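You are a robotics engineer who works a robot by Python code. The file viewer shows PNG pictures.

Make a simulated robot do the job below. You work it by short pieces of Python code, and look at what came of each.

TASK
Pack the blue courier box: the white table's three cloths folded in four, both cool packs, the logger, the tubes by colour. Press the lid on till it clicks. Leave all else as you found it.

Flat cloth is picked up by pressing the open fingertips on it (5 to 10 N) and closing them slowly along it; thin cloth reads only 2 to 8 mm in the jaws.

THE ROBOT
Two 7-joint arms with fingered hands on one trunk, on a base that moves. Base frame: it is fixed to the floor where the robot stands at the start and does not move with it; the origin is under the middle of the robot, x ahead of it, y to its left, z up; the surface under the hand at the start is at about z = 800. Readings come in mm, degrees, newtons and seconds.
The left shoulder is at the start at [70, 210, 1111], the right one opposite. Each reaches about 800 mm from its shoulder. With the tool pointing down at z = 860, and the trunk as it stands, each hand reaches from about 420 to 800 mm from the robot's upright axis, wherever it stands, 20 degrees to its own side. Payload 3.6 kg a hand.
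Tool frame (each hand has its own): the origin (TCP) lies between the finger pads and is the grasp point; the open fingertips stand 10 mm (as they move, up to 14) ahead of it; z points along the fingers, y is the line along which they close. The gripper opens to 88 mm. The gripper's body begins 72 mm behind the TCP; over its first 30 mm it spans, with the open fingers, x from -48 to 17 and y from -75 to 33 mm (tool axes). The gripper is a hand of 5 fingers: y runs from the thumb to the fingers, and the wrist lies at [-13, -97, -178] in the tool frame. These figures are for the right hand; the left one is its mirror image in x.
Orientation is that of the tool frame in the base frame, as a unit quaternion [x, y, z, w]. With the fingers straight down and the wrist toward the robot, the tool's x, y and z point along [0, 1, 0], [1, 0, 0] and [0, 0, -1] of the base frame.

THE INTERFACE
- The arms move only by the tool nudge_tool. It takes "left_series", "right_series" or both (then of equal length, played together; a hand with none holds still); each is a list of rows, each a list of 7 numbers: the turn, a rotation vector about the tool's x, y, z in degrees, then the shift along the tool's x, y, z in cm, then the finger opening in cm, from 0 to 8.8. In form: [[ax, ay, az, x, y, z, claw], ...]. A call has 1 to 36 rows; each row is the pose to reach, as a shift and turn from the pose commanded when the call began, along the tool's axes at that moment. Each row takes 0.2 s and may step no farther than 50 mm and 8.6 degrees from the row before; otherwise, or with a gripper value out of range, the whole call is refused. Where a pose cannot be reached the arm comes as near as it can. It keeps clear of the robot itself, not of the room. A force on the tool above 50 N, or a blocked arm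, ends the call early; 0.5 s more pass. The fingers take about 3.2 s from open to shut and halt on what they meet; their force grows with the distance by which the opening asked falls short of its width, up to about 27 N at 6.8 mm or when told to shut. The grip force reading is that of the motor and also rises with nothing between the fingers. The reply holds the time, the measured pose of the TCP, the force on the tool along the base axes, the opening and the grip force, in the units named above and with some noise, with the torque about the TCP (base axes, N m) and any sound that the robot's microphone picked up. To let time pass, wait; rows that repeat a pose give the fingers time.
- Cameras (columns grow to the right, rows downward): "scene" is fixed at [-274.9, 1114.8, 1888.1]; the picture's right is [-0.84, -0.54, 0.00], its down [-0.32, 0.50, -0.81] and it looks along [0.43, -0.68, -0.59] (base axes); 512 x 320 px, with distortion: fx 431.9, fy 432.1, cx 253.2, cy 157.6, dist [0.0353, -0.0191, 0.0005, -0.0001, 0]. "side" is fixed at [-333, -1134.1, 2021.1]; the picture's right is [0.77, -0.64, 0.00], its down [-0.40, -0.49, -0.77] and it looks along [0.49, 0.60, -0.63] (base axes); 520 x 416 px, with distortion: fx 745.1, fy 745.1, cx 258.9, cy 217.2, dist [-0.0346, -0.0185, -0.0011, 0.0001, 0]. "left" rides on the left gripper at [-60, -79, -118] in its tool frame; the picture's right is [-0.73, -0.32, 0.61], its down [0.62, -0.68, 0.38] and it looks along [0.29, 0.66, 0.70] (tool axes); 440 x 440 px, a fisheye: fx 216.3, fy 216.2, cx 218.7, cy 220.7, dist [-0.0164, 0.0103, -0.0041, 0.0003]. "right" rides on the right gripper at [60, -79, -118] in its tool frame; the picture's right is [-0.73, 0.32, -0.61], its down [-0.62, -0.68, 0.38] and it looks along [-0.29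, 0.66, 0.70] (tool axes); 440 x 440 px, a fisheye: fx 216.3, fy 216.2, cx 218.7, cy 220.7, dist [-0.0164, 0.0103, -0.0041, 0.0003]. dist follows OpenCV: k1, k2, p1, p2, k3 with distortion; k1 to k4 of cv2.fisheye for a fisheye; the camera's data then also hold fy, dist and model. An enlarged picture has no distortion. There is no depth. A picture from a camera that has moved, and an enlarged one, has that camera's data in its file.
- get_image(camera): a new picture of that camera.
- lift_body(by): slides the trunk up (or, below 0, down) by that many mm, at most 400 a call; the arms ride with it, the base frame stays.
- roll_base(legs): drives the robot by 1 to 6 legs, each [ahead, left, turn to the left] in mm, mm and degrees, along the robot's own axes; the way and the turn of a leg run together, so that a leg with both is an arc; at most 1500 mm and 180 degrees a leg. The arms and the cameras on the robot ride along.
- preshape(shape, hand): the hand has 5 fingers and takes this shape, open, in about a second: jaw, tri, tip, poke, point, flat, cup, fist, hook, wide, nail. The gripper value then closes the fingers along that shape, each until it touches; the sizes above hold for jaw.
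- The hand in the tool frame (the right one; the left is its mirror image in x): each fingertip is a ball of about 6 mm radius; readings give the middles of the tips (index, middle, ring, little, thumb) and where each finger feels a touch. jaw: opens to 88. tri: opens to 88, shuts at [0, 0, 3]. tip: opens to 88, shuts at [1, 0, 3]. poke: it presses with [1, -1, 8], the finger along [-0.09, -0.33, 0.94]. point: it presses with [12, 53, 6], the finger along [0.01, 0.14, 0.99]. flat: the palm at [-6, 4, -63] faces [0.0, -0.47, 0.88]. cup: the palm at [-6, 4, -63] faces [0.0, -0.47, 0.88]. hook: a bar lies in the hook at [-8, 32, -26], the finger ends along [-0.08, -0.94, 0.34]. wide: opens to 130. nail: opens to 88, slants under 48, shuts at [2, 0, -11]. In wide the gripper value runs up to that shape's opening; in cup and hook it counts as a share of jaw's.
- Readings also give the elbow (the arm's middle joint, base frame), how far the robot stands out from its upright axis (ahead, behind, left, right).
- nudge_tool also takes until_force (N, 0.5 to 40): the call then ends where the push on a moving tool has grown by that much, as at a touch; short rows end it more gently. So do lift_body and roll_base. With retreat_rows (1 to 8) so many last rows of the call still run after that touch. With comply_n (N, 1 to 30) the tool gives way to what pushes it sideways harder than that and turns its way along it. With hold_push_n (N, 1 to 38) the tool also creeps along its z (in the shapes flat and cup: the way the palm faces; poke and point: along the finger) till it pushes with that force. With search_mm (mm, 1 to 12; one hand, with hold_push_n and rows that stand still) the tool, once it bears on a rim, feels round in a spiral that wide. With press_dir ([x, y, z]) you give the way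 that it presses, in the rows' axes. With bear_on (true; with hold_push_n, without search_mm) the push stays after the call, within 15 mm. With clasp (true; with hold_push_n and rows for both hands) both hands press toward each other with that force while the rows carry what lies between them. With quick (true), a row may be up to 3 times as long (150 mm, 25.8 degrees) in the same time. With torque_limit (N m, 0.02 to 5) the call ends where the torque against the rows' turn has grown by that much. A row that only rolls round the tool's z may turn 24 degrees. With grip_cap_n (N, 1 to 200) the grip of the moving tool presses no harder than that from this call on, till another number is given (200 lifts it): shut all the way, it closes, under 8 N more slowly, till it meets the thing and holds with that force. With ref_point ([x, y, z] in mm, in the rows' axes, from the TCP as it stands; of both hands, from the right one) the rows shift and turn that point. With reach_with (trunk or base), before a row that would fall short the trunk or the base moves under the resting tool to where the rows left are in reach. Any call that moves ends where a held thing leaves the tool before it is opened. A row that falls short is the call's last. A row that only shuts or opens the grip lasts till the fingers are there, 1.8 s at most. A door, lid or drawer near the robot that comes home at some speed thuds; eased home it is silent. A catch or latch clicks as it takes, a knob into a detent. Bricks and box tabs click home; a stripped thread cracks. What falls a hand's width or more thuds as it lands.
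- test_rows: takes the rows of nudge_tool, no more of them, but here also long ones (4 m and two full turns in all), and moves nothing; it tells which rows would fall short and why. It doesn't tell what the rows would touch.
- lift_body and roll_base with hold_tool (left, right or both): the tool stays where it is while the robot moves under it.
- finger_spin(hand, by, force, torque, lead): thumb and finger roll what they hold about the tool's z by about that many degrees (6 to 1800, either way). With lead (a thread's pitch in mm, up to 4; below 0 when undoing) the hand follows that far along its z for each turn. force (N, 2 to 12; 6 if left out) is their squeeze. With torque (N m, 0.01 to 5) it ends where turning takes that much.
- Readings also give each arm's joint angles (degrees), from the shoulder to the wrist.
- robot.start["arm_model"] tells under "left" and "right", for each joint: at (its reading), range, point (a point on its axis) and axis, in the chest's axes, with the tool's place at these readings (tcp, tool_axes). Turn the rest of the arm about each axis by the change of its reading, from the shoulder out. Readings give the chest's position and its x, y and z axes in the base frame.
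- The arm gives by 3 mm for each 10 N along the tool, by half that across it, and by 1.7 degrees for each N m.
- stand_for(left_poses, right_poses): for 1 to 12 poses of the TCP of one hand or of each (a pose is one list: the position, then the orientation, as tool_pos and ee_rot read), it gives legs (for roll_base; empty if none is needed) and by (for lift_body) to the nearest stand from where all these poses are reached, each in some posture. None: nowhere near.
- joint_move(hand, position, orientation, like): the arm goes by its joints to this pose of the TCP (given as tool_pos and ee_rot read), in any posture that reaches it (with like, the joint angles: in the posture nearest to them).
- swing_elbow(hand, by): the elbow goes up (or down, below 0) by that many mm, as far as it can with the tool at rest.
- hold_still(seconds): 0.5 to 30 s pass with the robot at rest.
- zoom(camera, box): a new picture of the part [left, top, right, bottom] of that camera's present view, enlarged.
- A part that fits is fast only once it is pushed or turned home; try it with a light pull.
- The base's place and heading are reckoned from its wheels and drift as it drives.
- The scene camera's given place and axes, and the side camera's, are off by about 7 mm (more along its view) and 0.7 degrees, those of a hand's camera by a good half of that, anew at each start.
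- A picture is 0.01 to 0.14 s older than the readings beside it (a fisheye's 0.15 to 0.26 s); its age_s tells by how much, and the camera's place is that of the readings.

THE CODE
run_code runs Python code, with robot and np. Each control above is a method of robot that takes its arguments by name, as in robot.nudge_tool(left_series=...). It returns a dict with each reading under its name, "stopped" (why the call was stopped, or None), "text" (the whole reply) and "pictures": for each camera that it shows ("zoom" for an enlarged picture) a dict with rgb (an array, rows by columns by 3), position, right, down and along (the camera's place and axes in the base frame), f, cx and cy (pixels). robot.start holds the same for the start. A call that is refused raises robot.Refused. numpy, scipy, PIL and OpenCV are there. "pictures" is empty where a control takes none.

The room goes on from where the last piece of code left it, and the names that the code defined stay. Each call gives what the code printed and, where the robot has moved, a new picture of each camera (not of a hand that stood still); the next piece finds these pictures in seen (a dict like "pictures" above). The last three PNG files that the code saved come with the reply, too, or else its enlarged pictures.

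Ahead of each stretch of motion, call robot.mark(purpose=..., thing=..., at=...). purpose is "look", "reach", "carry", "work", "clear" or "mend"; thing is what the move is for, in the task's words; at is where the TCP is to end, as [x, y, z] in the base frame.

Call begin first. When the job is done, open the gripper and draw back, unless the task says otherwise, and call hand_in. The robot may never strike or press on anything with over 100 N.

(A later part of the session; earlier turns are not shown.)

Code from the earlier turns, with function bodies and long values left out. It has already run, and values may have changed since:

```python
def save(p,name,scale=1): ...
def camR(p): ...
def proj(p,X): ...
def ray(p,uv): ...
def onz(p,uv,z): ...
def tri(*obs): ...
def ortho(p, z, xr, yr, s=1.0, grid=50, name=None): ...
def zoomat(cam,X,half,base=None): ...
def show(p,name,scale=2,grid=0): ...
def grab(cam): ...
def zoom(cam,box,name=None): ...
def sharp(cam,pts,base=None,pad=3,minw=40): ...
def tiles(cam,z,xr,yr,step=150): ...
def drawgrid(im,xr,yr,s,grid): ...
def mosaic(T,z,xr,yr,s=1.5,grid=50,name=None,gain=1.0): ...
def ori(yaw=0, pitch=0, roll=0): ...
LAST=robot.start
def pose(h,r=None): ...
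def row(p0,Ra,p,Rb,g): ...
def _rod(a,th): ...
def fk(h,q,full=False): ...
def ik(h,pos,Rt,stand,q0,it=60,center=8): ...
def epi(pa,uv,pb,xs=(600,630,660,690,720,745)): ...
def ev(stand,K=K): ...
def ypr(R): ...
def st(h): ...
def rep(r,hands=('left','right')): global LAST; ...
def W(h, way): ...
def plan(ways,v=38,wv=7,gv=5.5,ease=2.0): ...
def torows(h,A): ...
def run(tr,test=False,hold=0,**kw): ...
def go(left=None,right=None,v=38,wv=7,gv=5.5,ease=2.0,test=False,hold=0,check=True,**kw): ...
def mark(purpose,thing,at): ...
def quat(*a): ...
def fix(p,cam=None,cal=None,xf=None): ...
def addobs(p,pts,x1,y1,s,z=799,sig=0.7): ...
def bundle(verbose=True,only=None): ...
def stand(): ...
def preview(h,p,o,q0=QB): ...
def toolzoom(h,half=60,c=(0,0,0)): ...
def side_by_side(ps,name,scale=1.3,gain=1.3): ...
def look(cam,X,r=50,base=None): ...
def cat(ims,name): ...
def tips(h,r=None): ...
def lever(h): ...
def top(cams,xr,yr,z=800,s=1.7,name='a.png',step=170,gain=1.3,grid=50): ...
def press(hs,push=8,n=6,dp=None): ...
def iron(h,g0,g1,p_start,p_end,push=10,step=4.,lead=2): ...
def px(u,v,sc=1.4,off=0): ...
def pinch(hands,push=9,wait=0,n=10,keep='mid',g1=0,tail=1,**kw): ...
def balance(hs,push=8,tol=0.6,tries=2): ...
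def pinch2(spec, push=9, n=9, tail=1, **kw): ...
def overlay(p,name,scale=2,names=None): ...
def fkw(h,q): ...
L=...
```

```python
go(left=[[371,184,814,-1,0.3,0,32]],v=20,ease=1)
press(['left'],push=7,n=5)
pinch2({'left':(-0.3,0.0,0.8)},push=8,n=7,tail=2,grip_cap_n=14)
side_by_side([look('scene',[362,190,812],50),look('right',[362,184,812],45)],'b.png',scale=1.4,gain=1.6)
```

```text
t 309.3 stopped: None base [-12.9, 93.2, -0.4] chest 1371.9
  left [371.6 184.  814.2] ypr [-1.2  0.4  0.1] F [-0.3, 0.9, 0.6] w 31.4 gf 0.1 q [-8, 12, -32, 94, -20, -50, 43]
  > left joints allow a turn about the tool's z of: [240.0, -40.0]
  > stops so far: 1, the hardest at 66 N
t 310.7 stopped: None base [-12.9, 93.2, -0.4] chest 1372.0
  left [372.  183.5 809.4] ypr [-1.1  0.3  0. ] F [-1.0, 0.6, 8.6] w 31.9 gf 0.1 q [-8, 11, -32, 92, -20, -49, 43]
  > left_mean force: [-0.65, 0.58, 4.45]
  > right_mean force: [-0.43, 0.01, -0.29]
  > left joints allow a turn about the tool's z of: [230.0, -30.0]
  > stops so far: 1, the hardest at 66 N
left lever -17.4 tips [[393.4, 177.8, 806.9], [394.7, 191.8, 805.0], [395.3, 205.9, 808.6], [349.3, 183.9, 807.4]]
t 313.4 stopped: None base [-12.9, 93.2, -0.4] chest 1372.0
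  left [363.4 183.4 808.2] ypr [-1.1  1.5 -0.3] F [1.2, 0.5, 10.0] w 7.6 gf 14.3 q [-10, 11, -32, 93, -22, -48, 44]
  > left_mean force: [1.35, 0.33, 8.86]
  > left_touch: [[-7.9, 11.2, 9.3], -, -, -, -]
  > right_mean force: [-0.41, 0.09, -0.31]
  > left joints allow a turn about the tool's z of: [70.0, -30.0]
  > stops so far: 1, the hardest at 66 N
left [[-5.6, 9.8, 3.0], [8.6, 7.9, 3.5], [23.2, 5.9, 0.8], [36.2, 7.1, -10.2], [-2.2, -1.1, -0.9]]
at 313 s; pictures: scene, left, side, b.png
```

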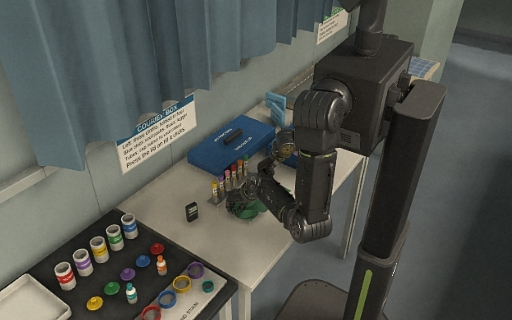

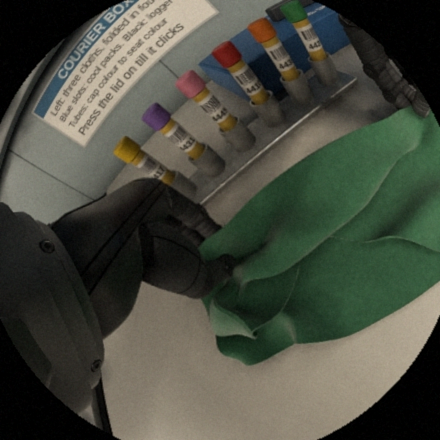

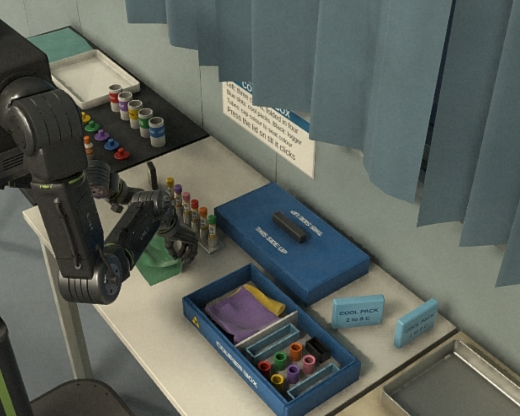

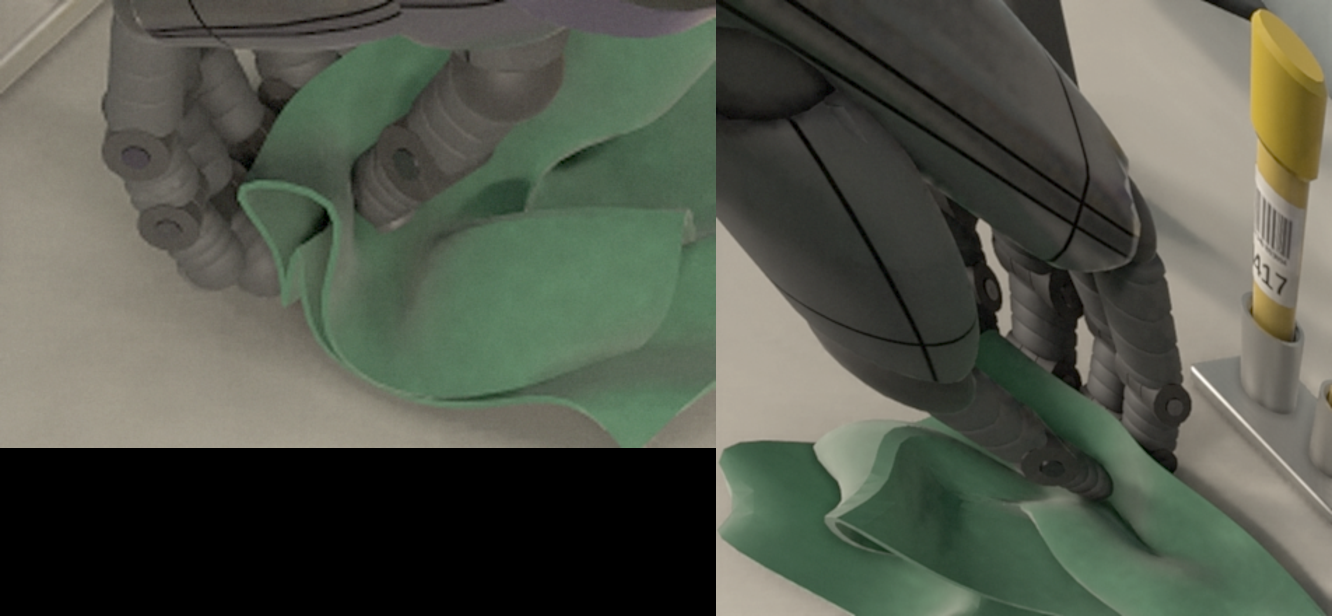

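```python
mark('work','green cloth',[345,4,955])
go(left=[[358,184,835,-1,2,0],[342,185,900,-1,5,0],[345,186,957,-1,8,0]],right=[[346,4,840,0,-6,0],[340,4,900,0,2,0],[345,4,957,0,8,0]],v=18)
pl=look('left',[345,100,890],130); pr=look('right',[345,90,890],130)
side_by_side([pl,pr],'a.png',scale=1.5,gain=1.6)
side_by_side([look('scene',[345,150,890],130),look('side',[345,30,890],130)],'b.png',scale=1.6,gain=1.6)
```

```text
t 316.2 stopped: None base [-12.9, 93.2, -0.4] chest 1372.0
  left [344.4 185.9 953.2] ypr [-0.9  7.5  0.3] F [-0.6, 0.6, -0.2] w 4.8 gf 14.1 q [-16, 17, -34, 126, -23, -68, 39]
  right [345.3   4.2 956.7] ypr [-0.1  7.9  0. ] F [-0.1, -0.2, -0.8] w 9.5 gf 14.4 q [-14, 18, -37, 126, -24, -70, 43]
  > left joints allow a turn about the tool's z of: [300.0, -40.0]
  > right joints allow a turn about the tool's z of: [40.0, -300.0]
  > stops so far: 1, the hardest at 66 N
at 317 s; pictures: scene, right, left, side, a.png, b.png
```

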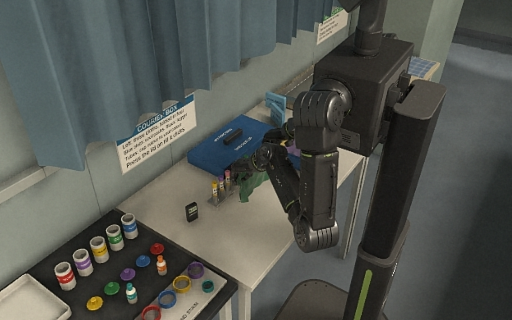

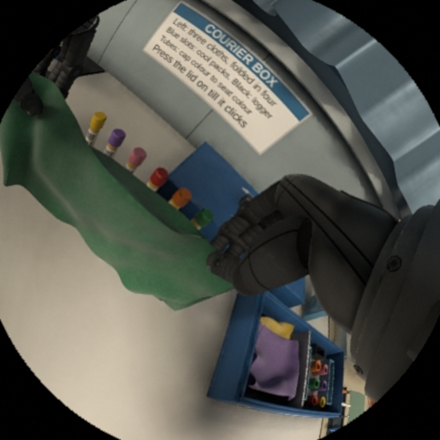

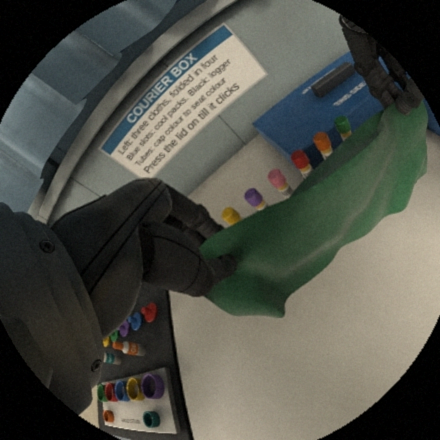

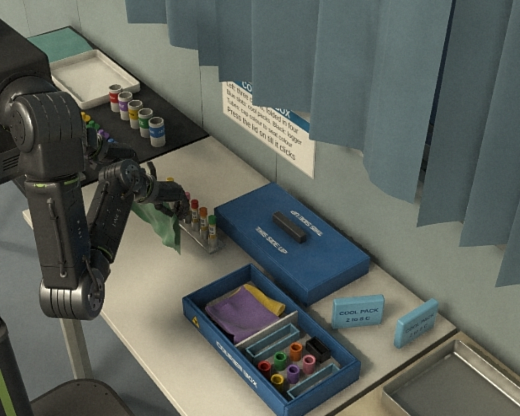

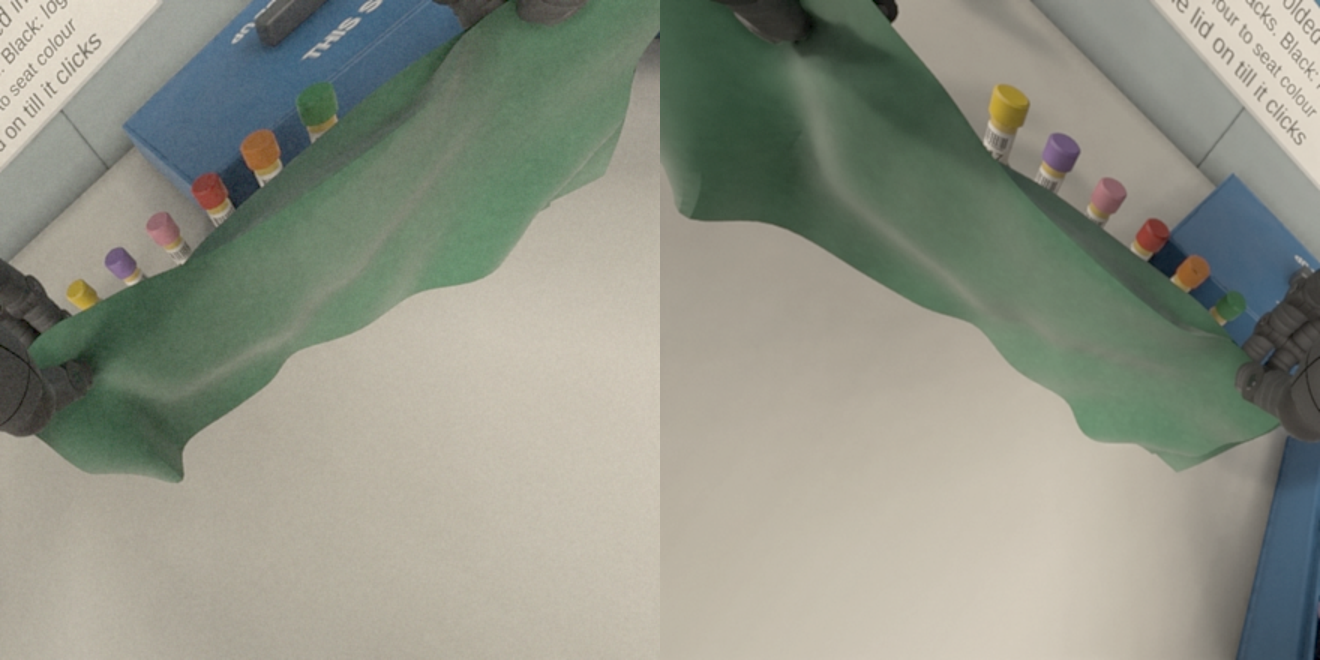

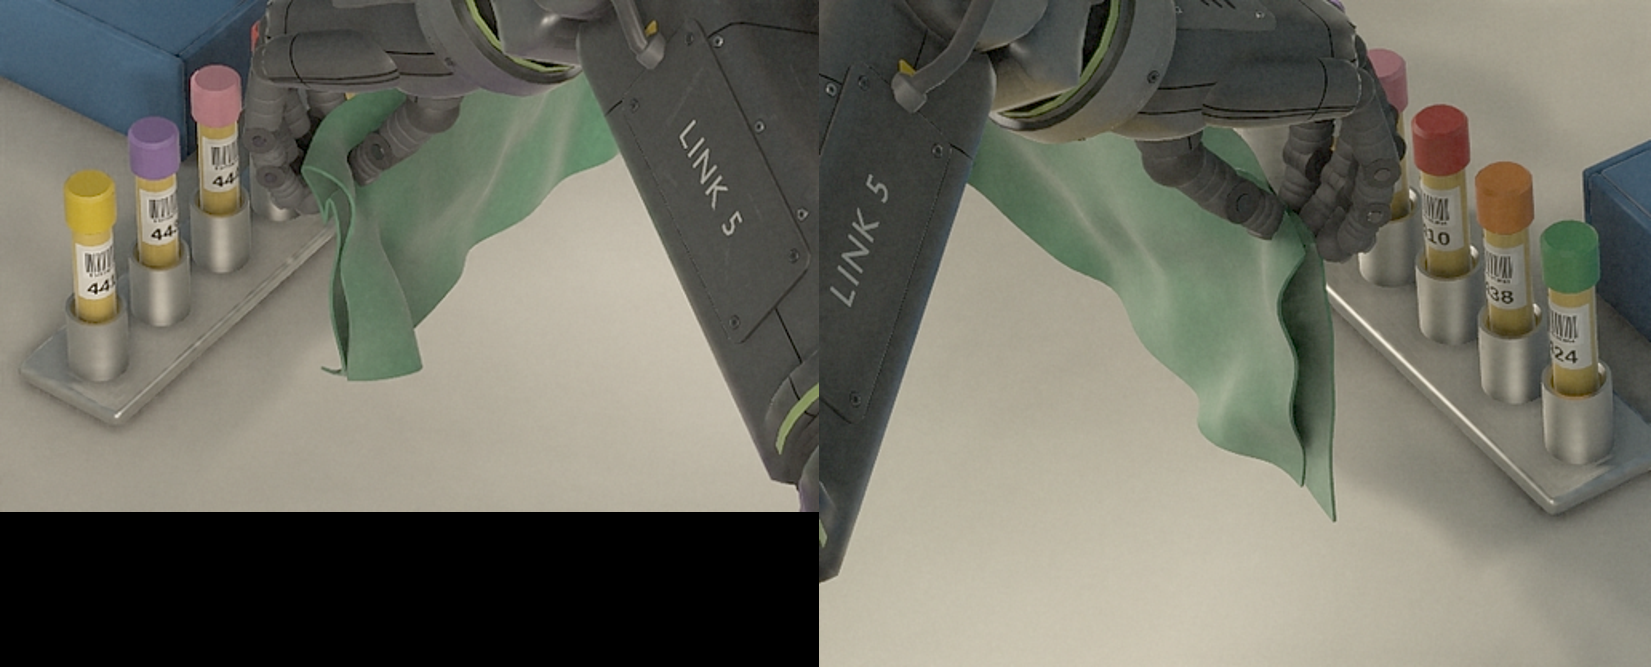

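```python
L=[[378,187,938,-1,8,0],[386,187,915,-1,10,0],[368,187,890,-1,14,0],[318,187,850,-1,21,0],[262,187,823,-1,26,0]]
Rr=[[378,4,955,0,8,0],[386,4,935,0,10,0],[366,4,910,0,14,0],[305,4,860,0,21,0],[240,4,823,0,26,0]]
mark('work','green cloth',Rr[-1])
go(left=L,right=Rr,v=20)
T=top(['left','right','scene'],(180,420),(-70,260),z=803,s=1.8,name='a.png',step=110,gain=1.6)
side_by_side([look('scene',[300,190,810],110),look('side',[300,10,810],110)],'b.png',scale=1.6,gain=1.6)
```

```text
t 321.4 stopped: None base [-12.9, 93.2, -0.4] chest 1371.7
  left [261.8 187.2 823.1] ypr [-0.9 25.8  0. ] F [-0.5, 1.8, 1.0] w 4.8 gf 14.7 q [-32, 14, -34, 96, -90, -35, 101]
  right [239.5   3.4 823.7] ypr [ 0.3 26.2 -0.3] F [0.7, -1.0, -0.6] w 9.5 gf 13.7 q [-33, 16, -39, 96, -92, -40, 104]
  > left joints allow a turn about the tool's z of: [250.0, -50.0]
  > right joints allow a turn about the tool's z of: [50.0, -250.0]
  > stops so far: 1, the hardest at 66 N
at 321 s; pictures: scene, right, left, side, a.png, b.png
```

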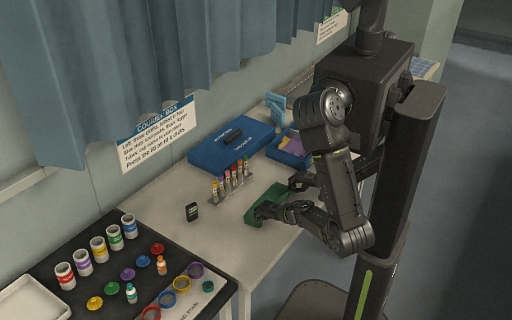

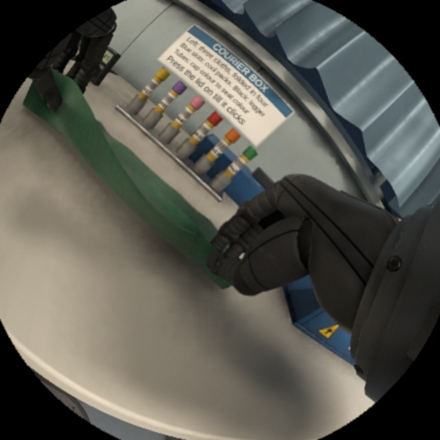

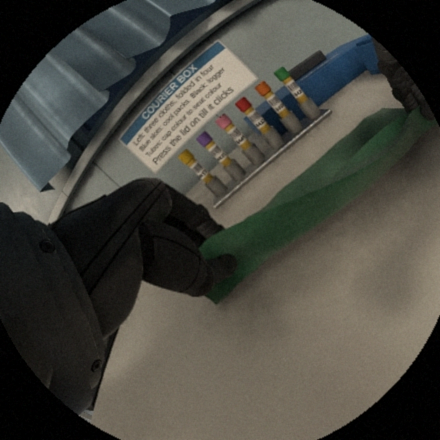

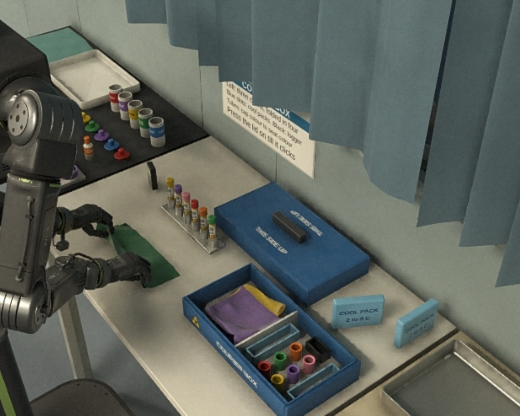

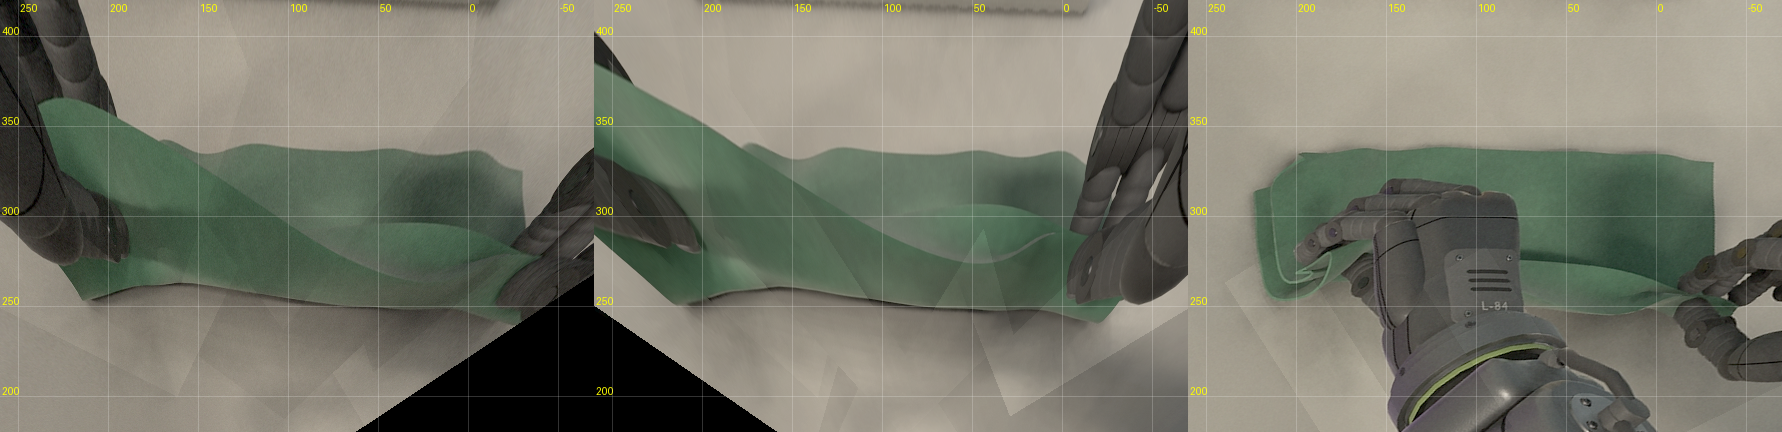

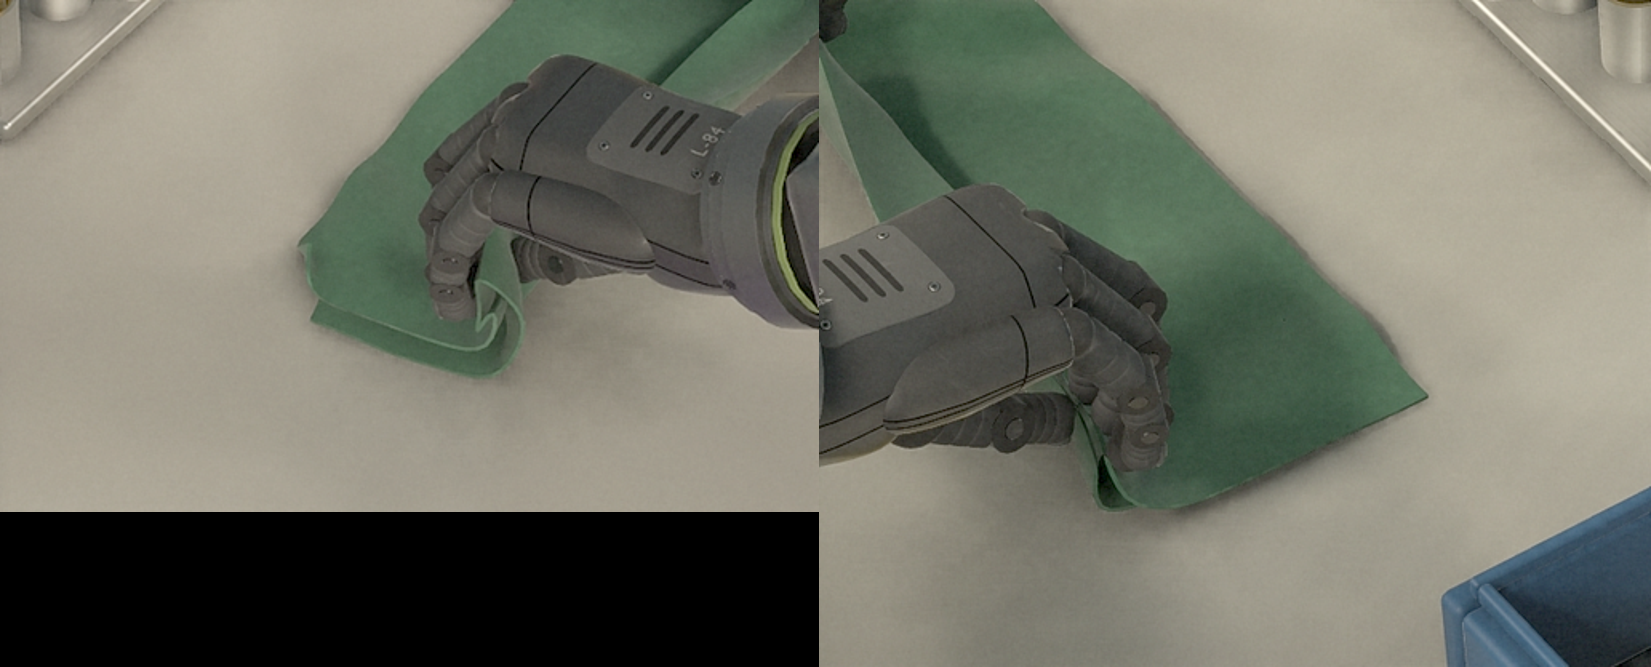

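```python
L=[[250,187,822,-1,26,0,14],[228,187,824,-1,24,0,26],[205,190,836,-3,20,0,34],[200,215,885,-12,12,0,40]]
Rr=[[231,4,822,0,26,0,16],[214,4,824,0,24,0,28],[198,4,836,3,20,0,36],[215,10,885,14,12,0,44]]
mark('clear','green cloth',Rr[-1])
go(left=L,right=Rr,v=22)
T=top(['left','right','scene'],(170,400),(-70,260),z=803,s=1.8,name='a.png',step=110,gain=1.6)
side_by_side([look('scene',[280,190,810],110),look('side',[280,10,810],110)],'b.png',scale=1.6,gain=1.6)
```

```text
t 324.5 stopped: None base [-12.9, 93.2, -0.4] chest 1371.7
  left [200.  215.4 884.3] ypr [-12.   12.3  -0.1] F [0.0, 1.4, 0.5] w 38.8 gf 0.0 q [-43, 31, -34, 123, -49, -37, 63]
  right [215.    9.6 885.1] ypr [13.7 12.   0.1] F [-0.1, -0.3, -0.6] w 42.9 gf 0.1 q [-35, 28, -40, 121, -45, -42, 57]
  > left joints allow a turn about the tool's z of: [250.0, -50.0]
  > right joints allow a turn about the tool's z of: [40.0, -250.0]
  > stops so far: 1, the hardest at 66 N
at 324 s; pictures: scene, right, left, side, a.png, b.png
```

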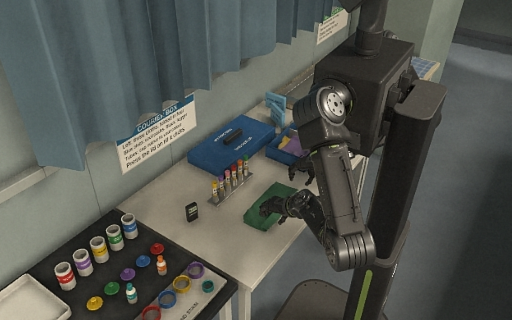

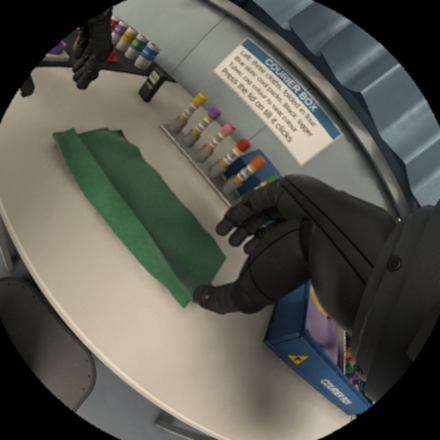

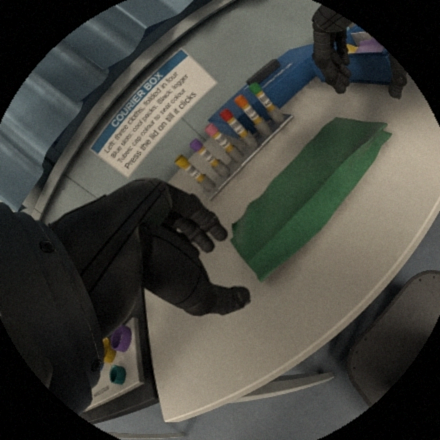

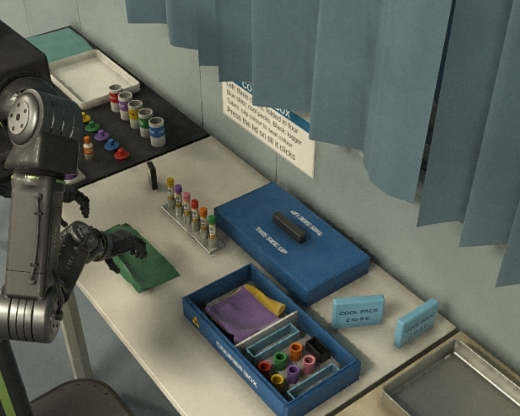

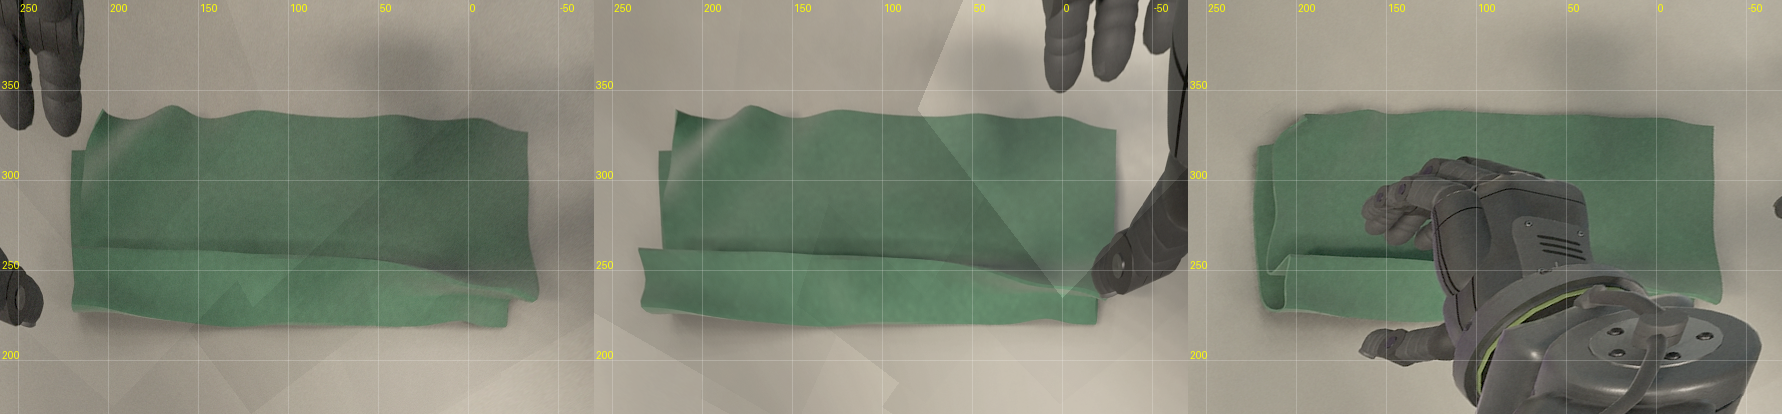

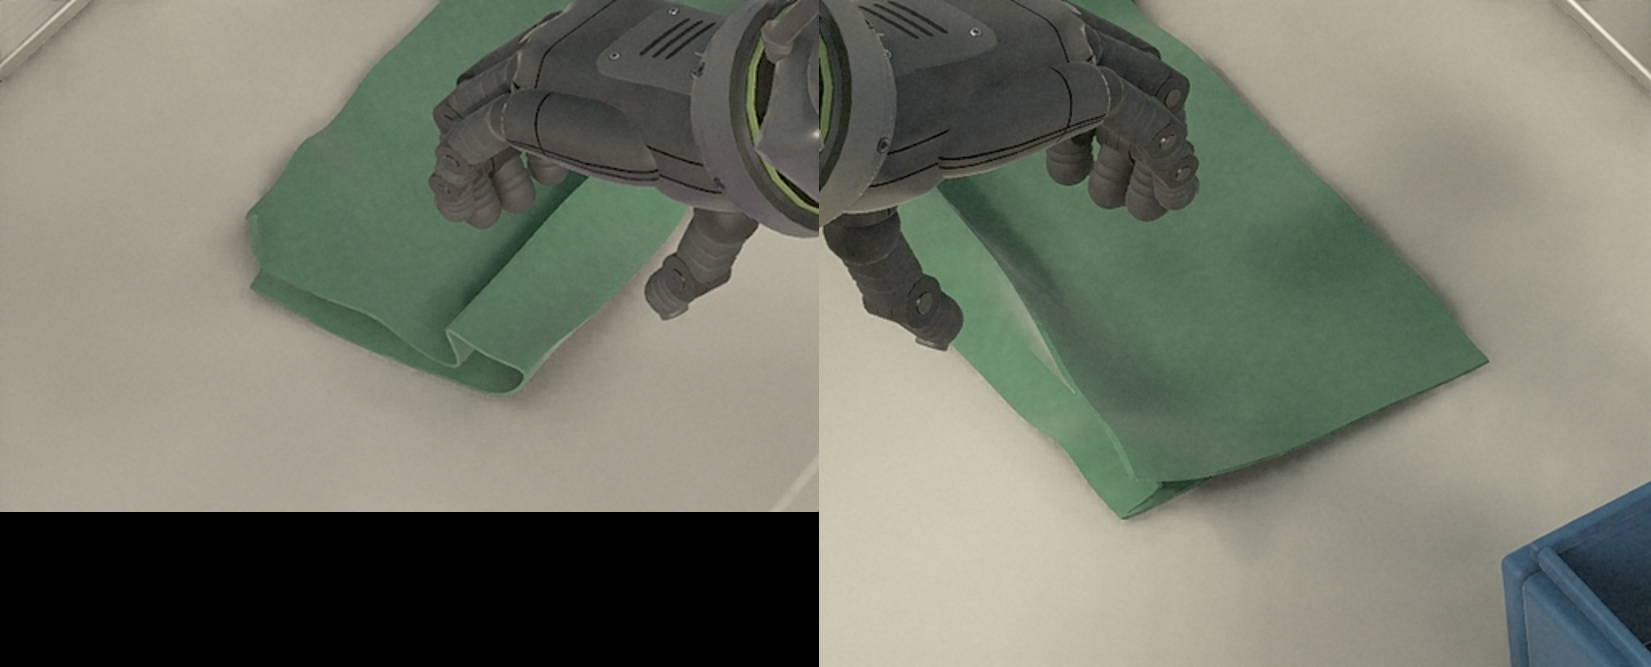

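```python
mark('work','green cloth',[180,150,818])
L=[[236,170,856,-5,0,0,56],[243,150,826,-2,-1,0,60],[236,148,817,-2,-1,0,60],[176,148,817,-2,-1,0,60],[178,175,860,-8,2,0,56],[230,260,930,-25,8,0,56]]
go(left=L,v=26)
T=top(['left','right','scene'],(170,400),(-70,260),z=803,s=1.8,name='a.png',step=110,gain=1.6)
side_by_side([look('scene',[280,170,810],110),look('side',[280,10,810],110)],'b.png',scale=1.6,gain=1.6)
```

```text
t 328.2 stopped: None base [-12.9, 93.2, -0.4] chest 1372.1
  left [230.6 260.  929.9] ypr [-25.1   8.1  -0.1] F [-0.5, 0.9, 0.0] w 57.0 gf 0.1 q [-34, 54, -34, 134, -20, -39, 52]
  > left joints allow a turn about the tool's z of: [240.0, -90.0]
  > stops so far: 1, the hardest at 66 N
at 328 s; pictures: scene, left, side, a.png, b.png
```

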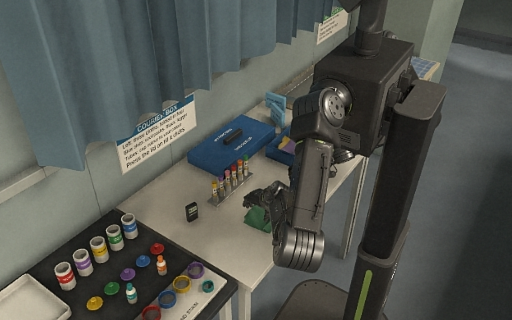

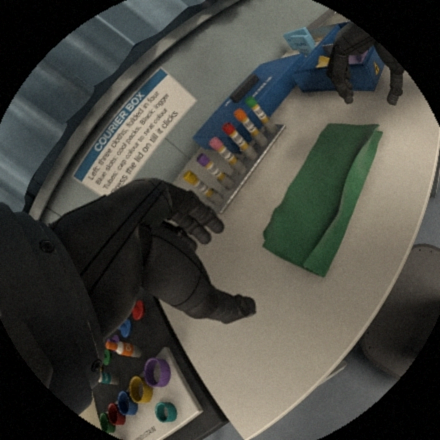

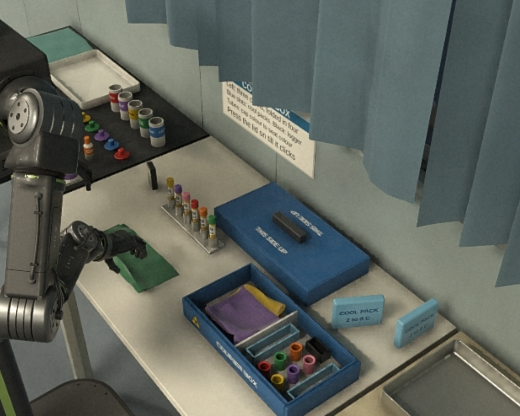

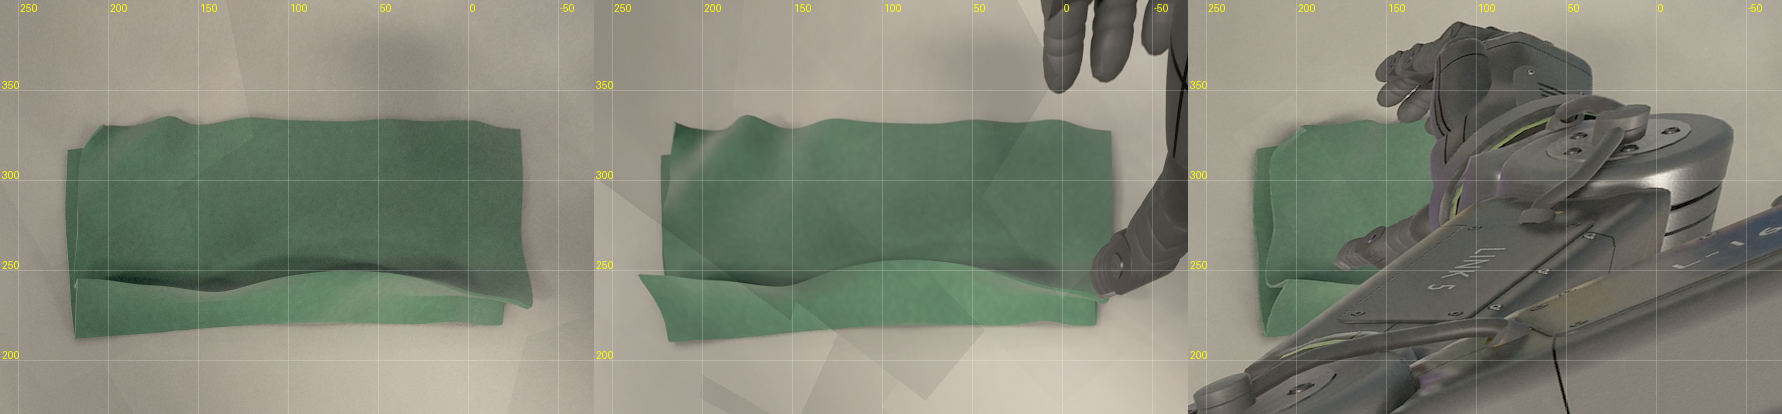

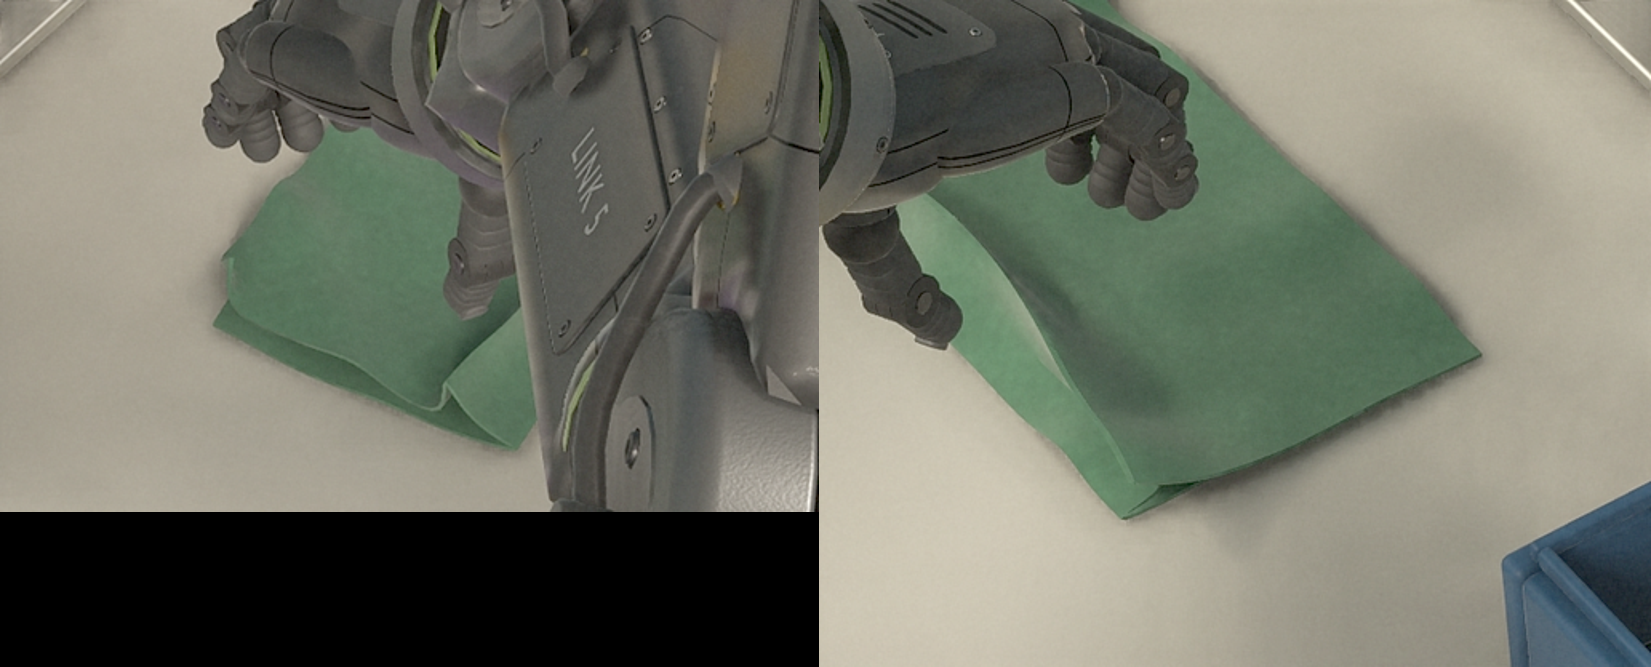

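```python
Rr=[[262,40,888,45,6,0,52],[268,88,858,82,1,0,52],[267,94,816,89,0.3,0,52]]
go(right=Rr,test=True)
q=LAST['right_joint angles']
for w in Rr+[[275,110,955,89,0],[300,130,930,89,5],[345,20,835,88,14],[355,-93,875,86,14],[354,-150,900,86,14],[353,-280,880,86,14],[353,-293,856,86,14]]:
    q,e,m,el=ik('right',w[:3],ori(*w[3:5]),stand(),q); print(w[:4],np.round(q),round(e),round(m),el.round())
```

```text
14 rows: ['every row is in reach']
[262, 40, 888, 45] [ -3.  42. -60. 120.  -3. -42.  29.] 0 24 [  55. -302. 1126.]
[268, 88, 858, 82] [ 31.  36. -89. 105.  38. -35.  -7.] 0 39 [ 188. -274. 1144.]
[267, 94, 816, 89] [ 33.  30. -94.  93.  49. -29. -22.] 0 51 [ 203. -249. 1137.]
[275, 110, 955, 89] [ 46.  35. -93. 118.  47. -47.  -4.] 0 26 [ 243. -272. 1186.]
[300, 130, 930, 89] [ 46.  32. -94. 108.  53. -36. -11.] 0 36 [ 248. -257. 1180.]
[345, 20, 835, 88] [ 32.  39. -82.  82. 113. -29. -88.] 0 51 [ 190. -291. 1158.]
[355, -93, 875, 86] [ 26.  54. -68.  87. 120. -40. -97.] 0 41 [ 150. -351. 1196.]
[354, -150, 900, 86] [  22.   61.  -61.   87.  124.  -47. -101.] 0 34 [ 130. -373. 1218.]
[353, -280, 880, 86] [  22.   60.  -56.   61.  134.  -67. -122.] 0 14 [ 132. -371. 1216.]
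[353, -293, 856, 86] [  24.   55.  -58.   49.  134.  -71. -128.] 0 10 [ 147. -355. 1199.]
at 328 s; pictures: scene, side
```

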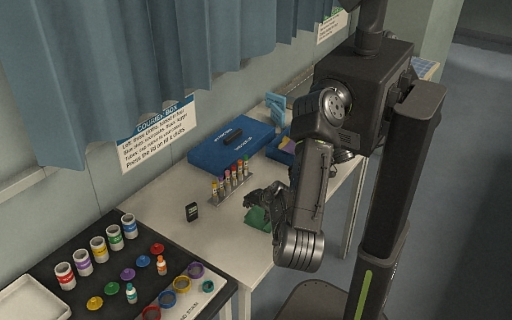

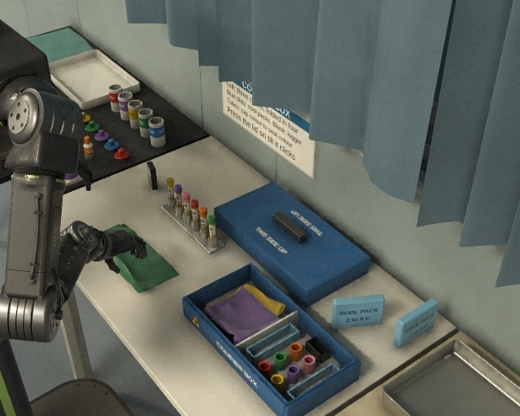

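```python
mark('reach','green cloth',[267,94,812])
go(right=Rr,v=30)
mark('work','green cloth',[267,94,811])
press(['right'],push=8,n=6)
side_by_side([look('left',[267,94,812],80),look('right',[267,94,808],70)],'b.png',scale=1.4,gain=1.6)
```

```text
t 332.3 stopped: None base [-12.9, 93.2, -0.4] chest 1372.1
  right [266.9  93.9 816.1] ypr [89.3  0.5  0.1] F [0.4, -0.2, -0.6] w 50.7 gf 0.0 q [32, 31, -92, 93, 51, -30, -25]
  > right joints allow a turn about the tool's z of: [110.0, -200.0]
  > stops so far: 1, the hardest at 66 N
t 333.9 stopped: None base [-12.9, 93.2, -0.4] chest 1372.2
  right [266.6  95.  810.1] ypr [89.2  0.3  0. ] F [0.1, -0.5, 10.7] w 53.0 gf 0.1 q [32, 30, -92, 91, 51, -29, -25]
  > left_mean force: [-0.57, 0.85, -0.24]
  > right_mean force: [0.21, -0.37, 5.22]
  > right joints allow a turn about the tool's z of: [100.0, -190.0]
  > stops so far: 1, the hardest at 66 N
right lever -11.8 tips [[262.2, 126.2, 807.1], [276.0, 126.2, 807.4], [291.2, 126.3, 809.8], [266.4, 61.7, 806.6]]
at 334 s; pictures: scene, right, side, b.png
```

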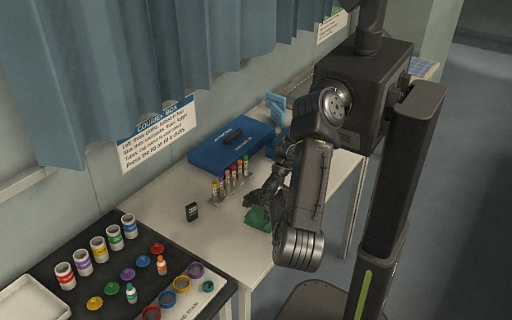

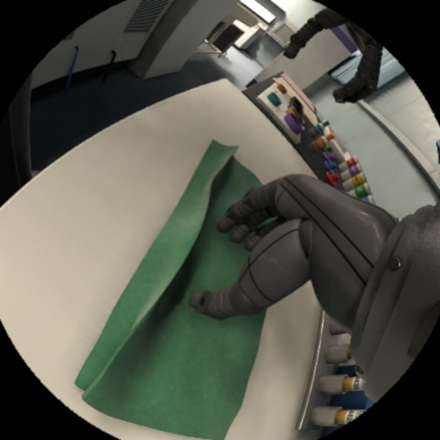

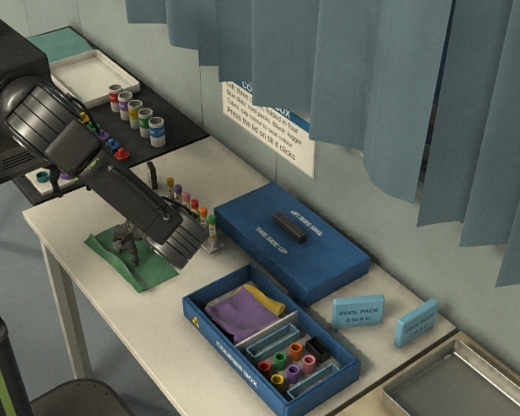

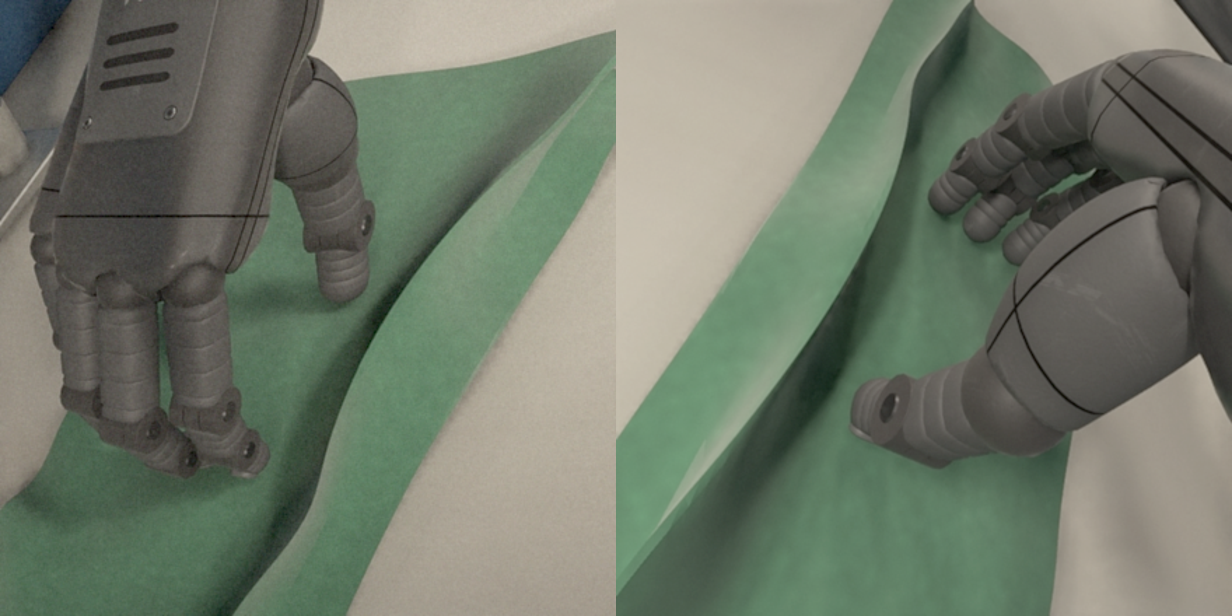

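```python
pinch2({'right':(0,0.1,1.4)},push=9,n=11,tail=2,grip_cap_n=14)
side_by_side([look('left',[267,94,812],80),look('right',[267,94,808],70)],'b.png',scale=1.4,gain=1.6)
T=top(['left','side'],(170,400),(-70,260),z=803,s=2.2,name='a.png',step=110,gain=1.6)
```

```text
t 337.4 stopped: None base [-12.9, 93.2, -0.4] chest 1372.1
  right [266.   95.4 809.4] ypr [89.4  1.7  0.4] F [-0.5, -0.3, 9.7] w 11.2 gf 14.1 q [33, 30, -93, 91, 54, -27, -28]
  > left_mean force: [-0.43, 1.05, -0.15]
  > right_mean force: [-0.44, -0.55, 9.29]
  > right joints allow a turn about the tool's z of: [100.0, -190.0]
  > stops so far: 1, the hardest at 66 N
right [[5.4, 10.4, 3.4], [-8.6, 12.5, 3.6], [-23.5, 8.2, -0.2], [-35.6, 9.5, -10.3], [-0.9, -3.0, 0.6]]
at 338 s; pictures: scene, right, side, b.png, a.png
```

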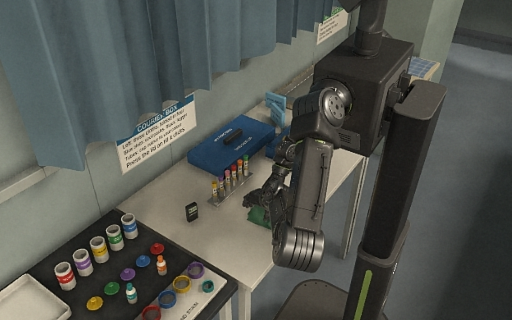

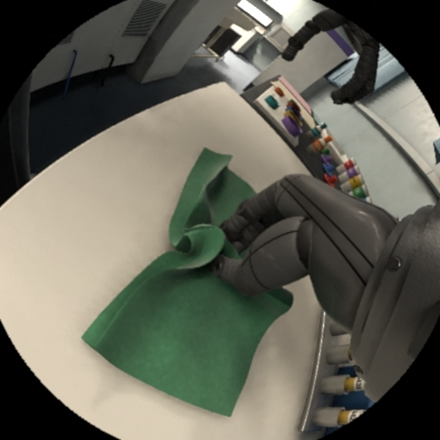

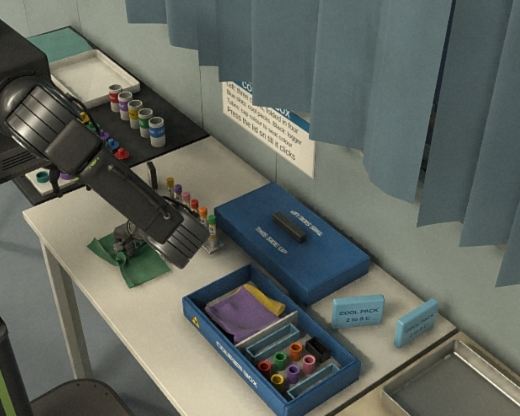

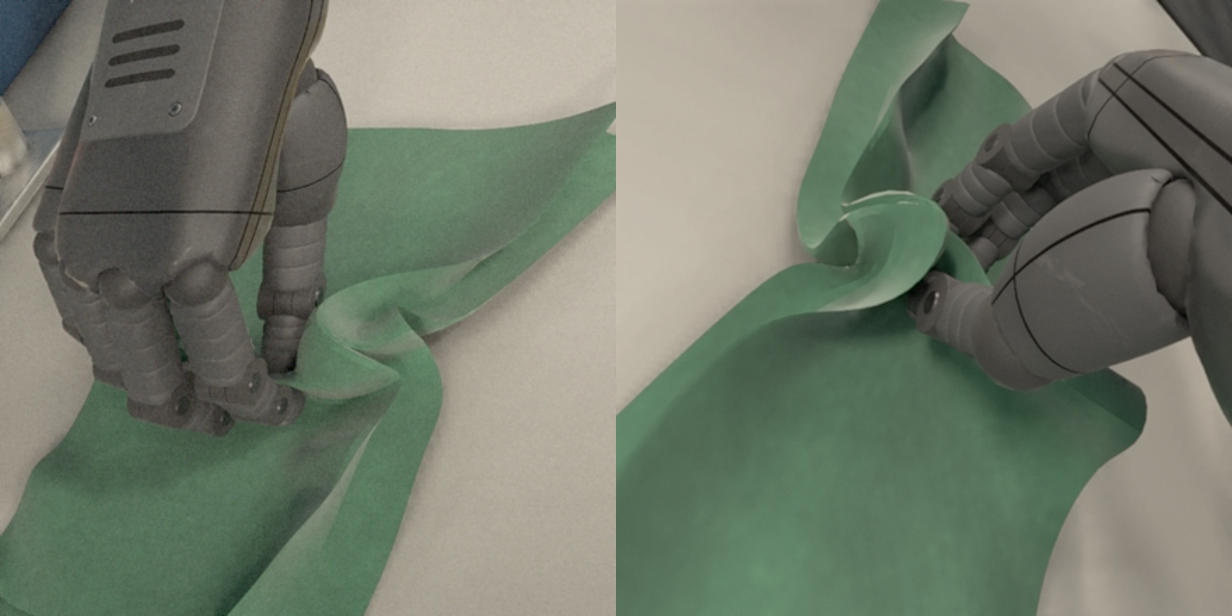

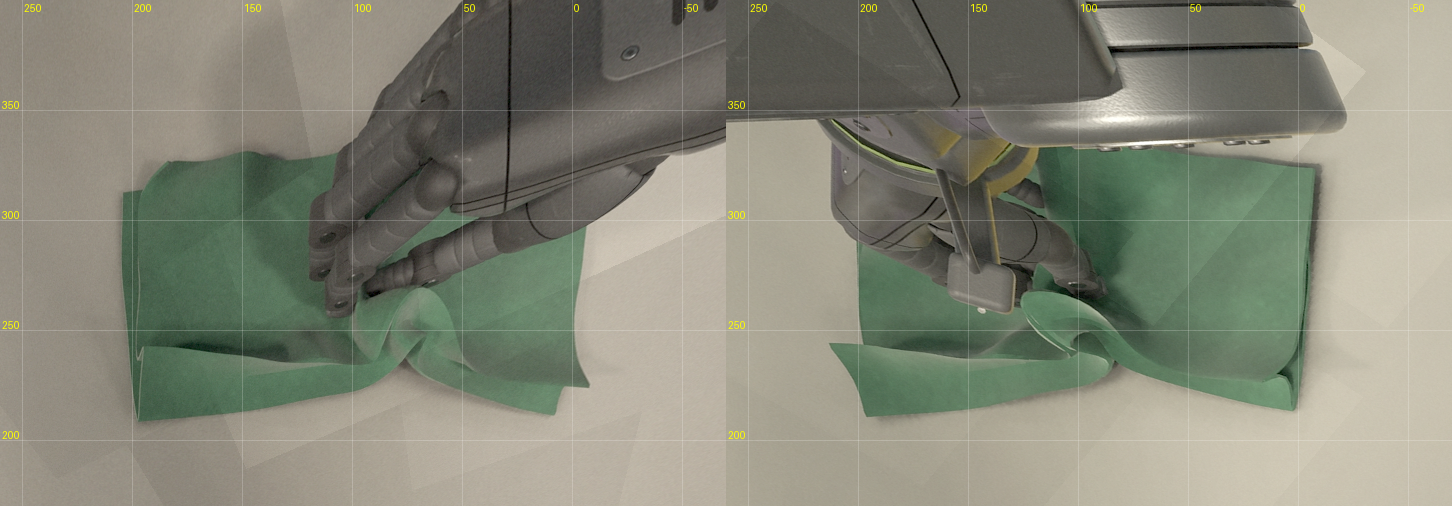

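```python
mark('work','green cloth',[320,110,950])
go(right=[[268,96,835,89,2,0],[290,102,905,89,3,0],[320,110,952,88,4,0]],v=20)
side_by_side([look('left',[320,110,890],100),look('right',[320,110,890],90),look('side',[320,110,890],110)],'b.png',scale=1.3,gain=1.6)
```

```text
t 340.3 stopped: None base [-12.9, 93.2, -0.4] chest 1372.1
  right [320.2 108.8 948.2] ypr [87.8  4.  -0.2] F [0.0, 0.3, -1.0] w 6.5 gf 14.1 q [43, 36, -85, 110, 58, -42, -18]
  > right joints allow a turn about the tool's z of: [100.0, -200.0]
  > stops so far: 1, the hardest at 66 N
at 341 s; pictures: scene, right, side, b.png
```

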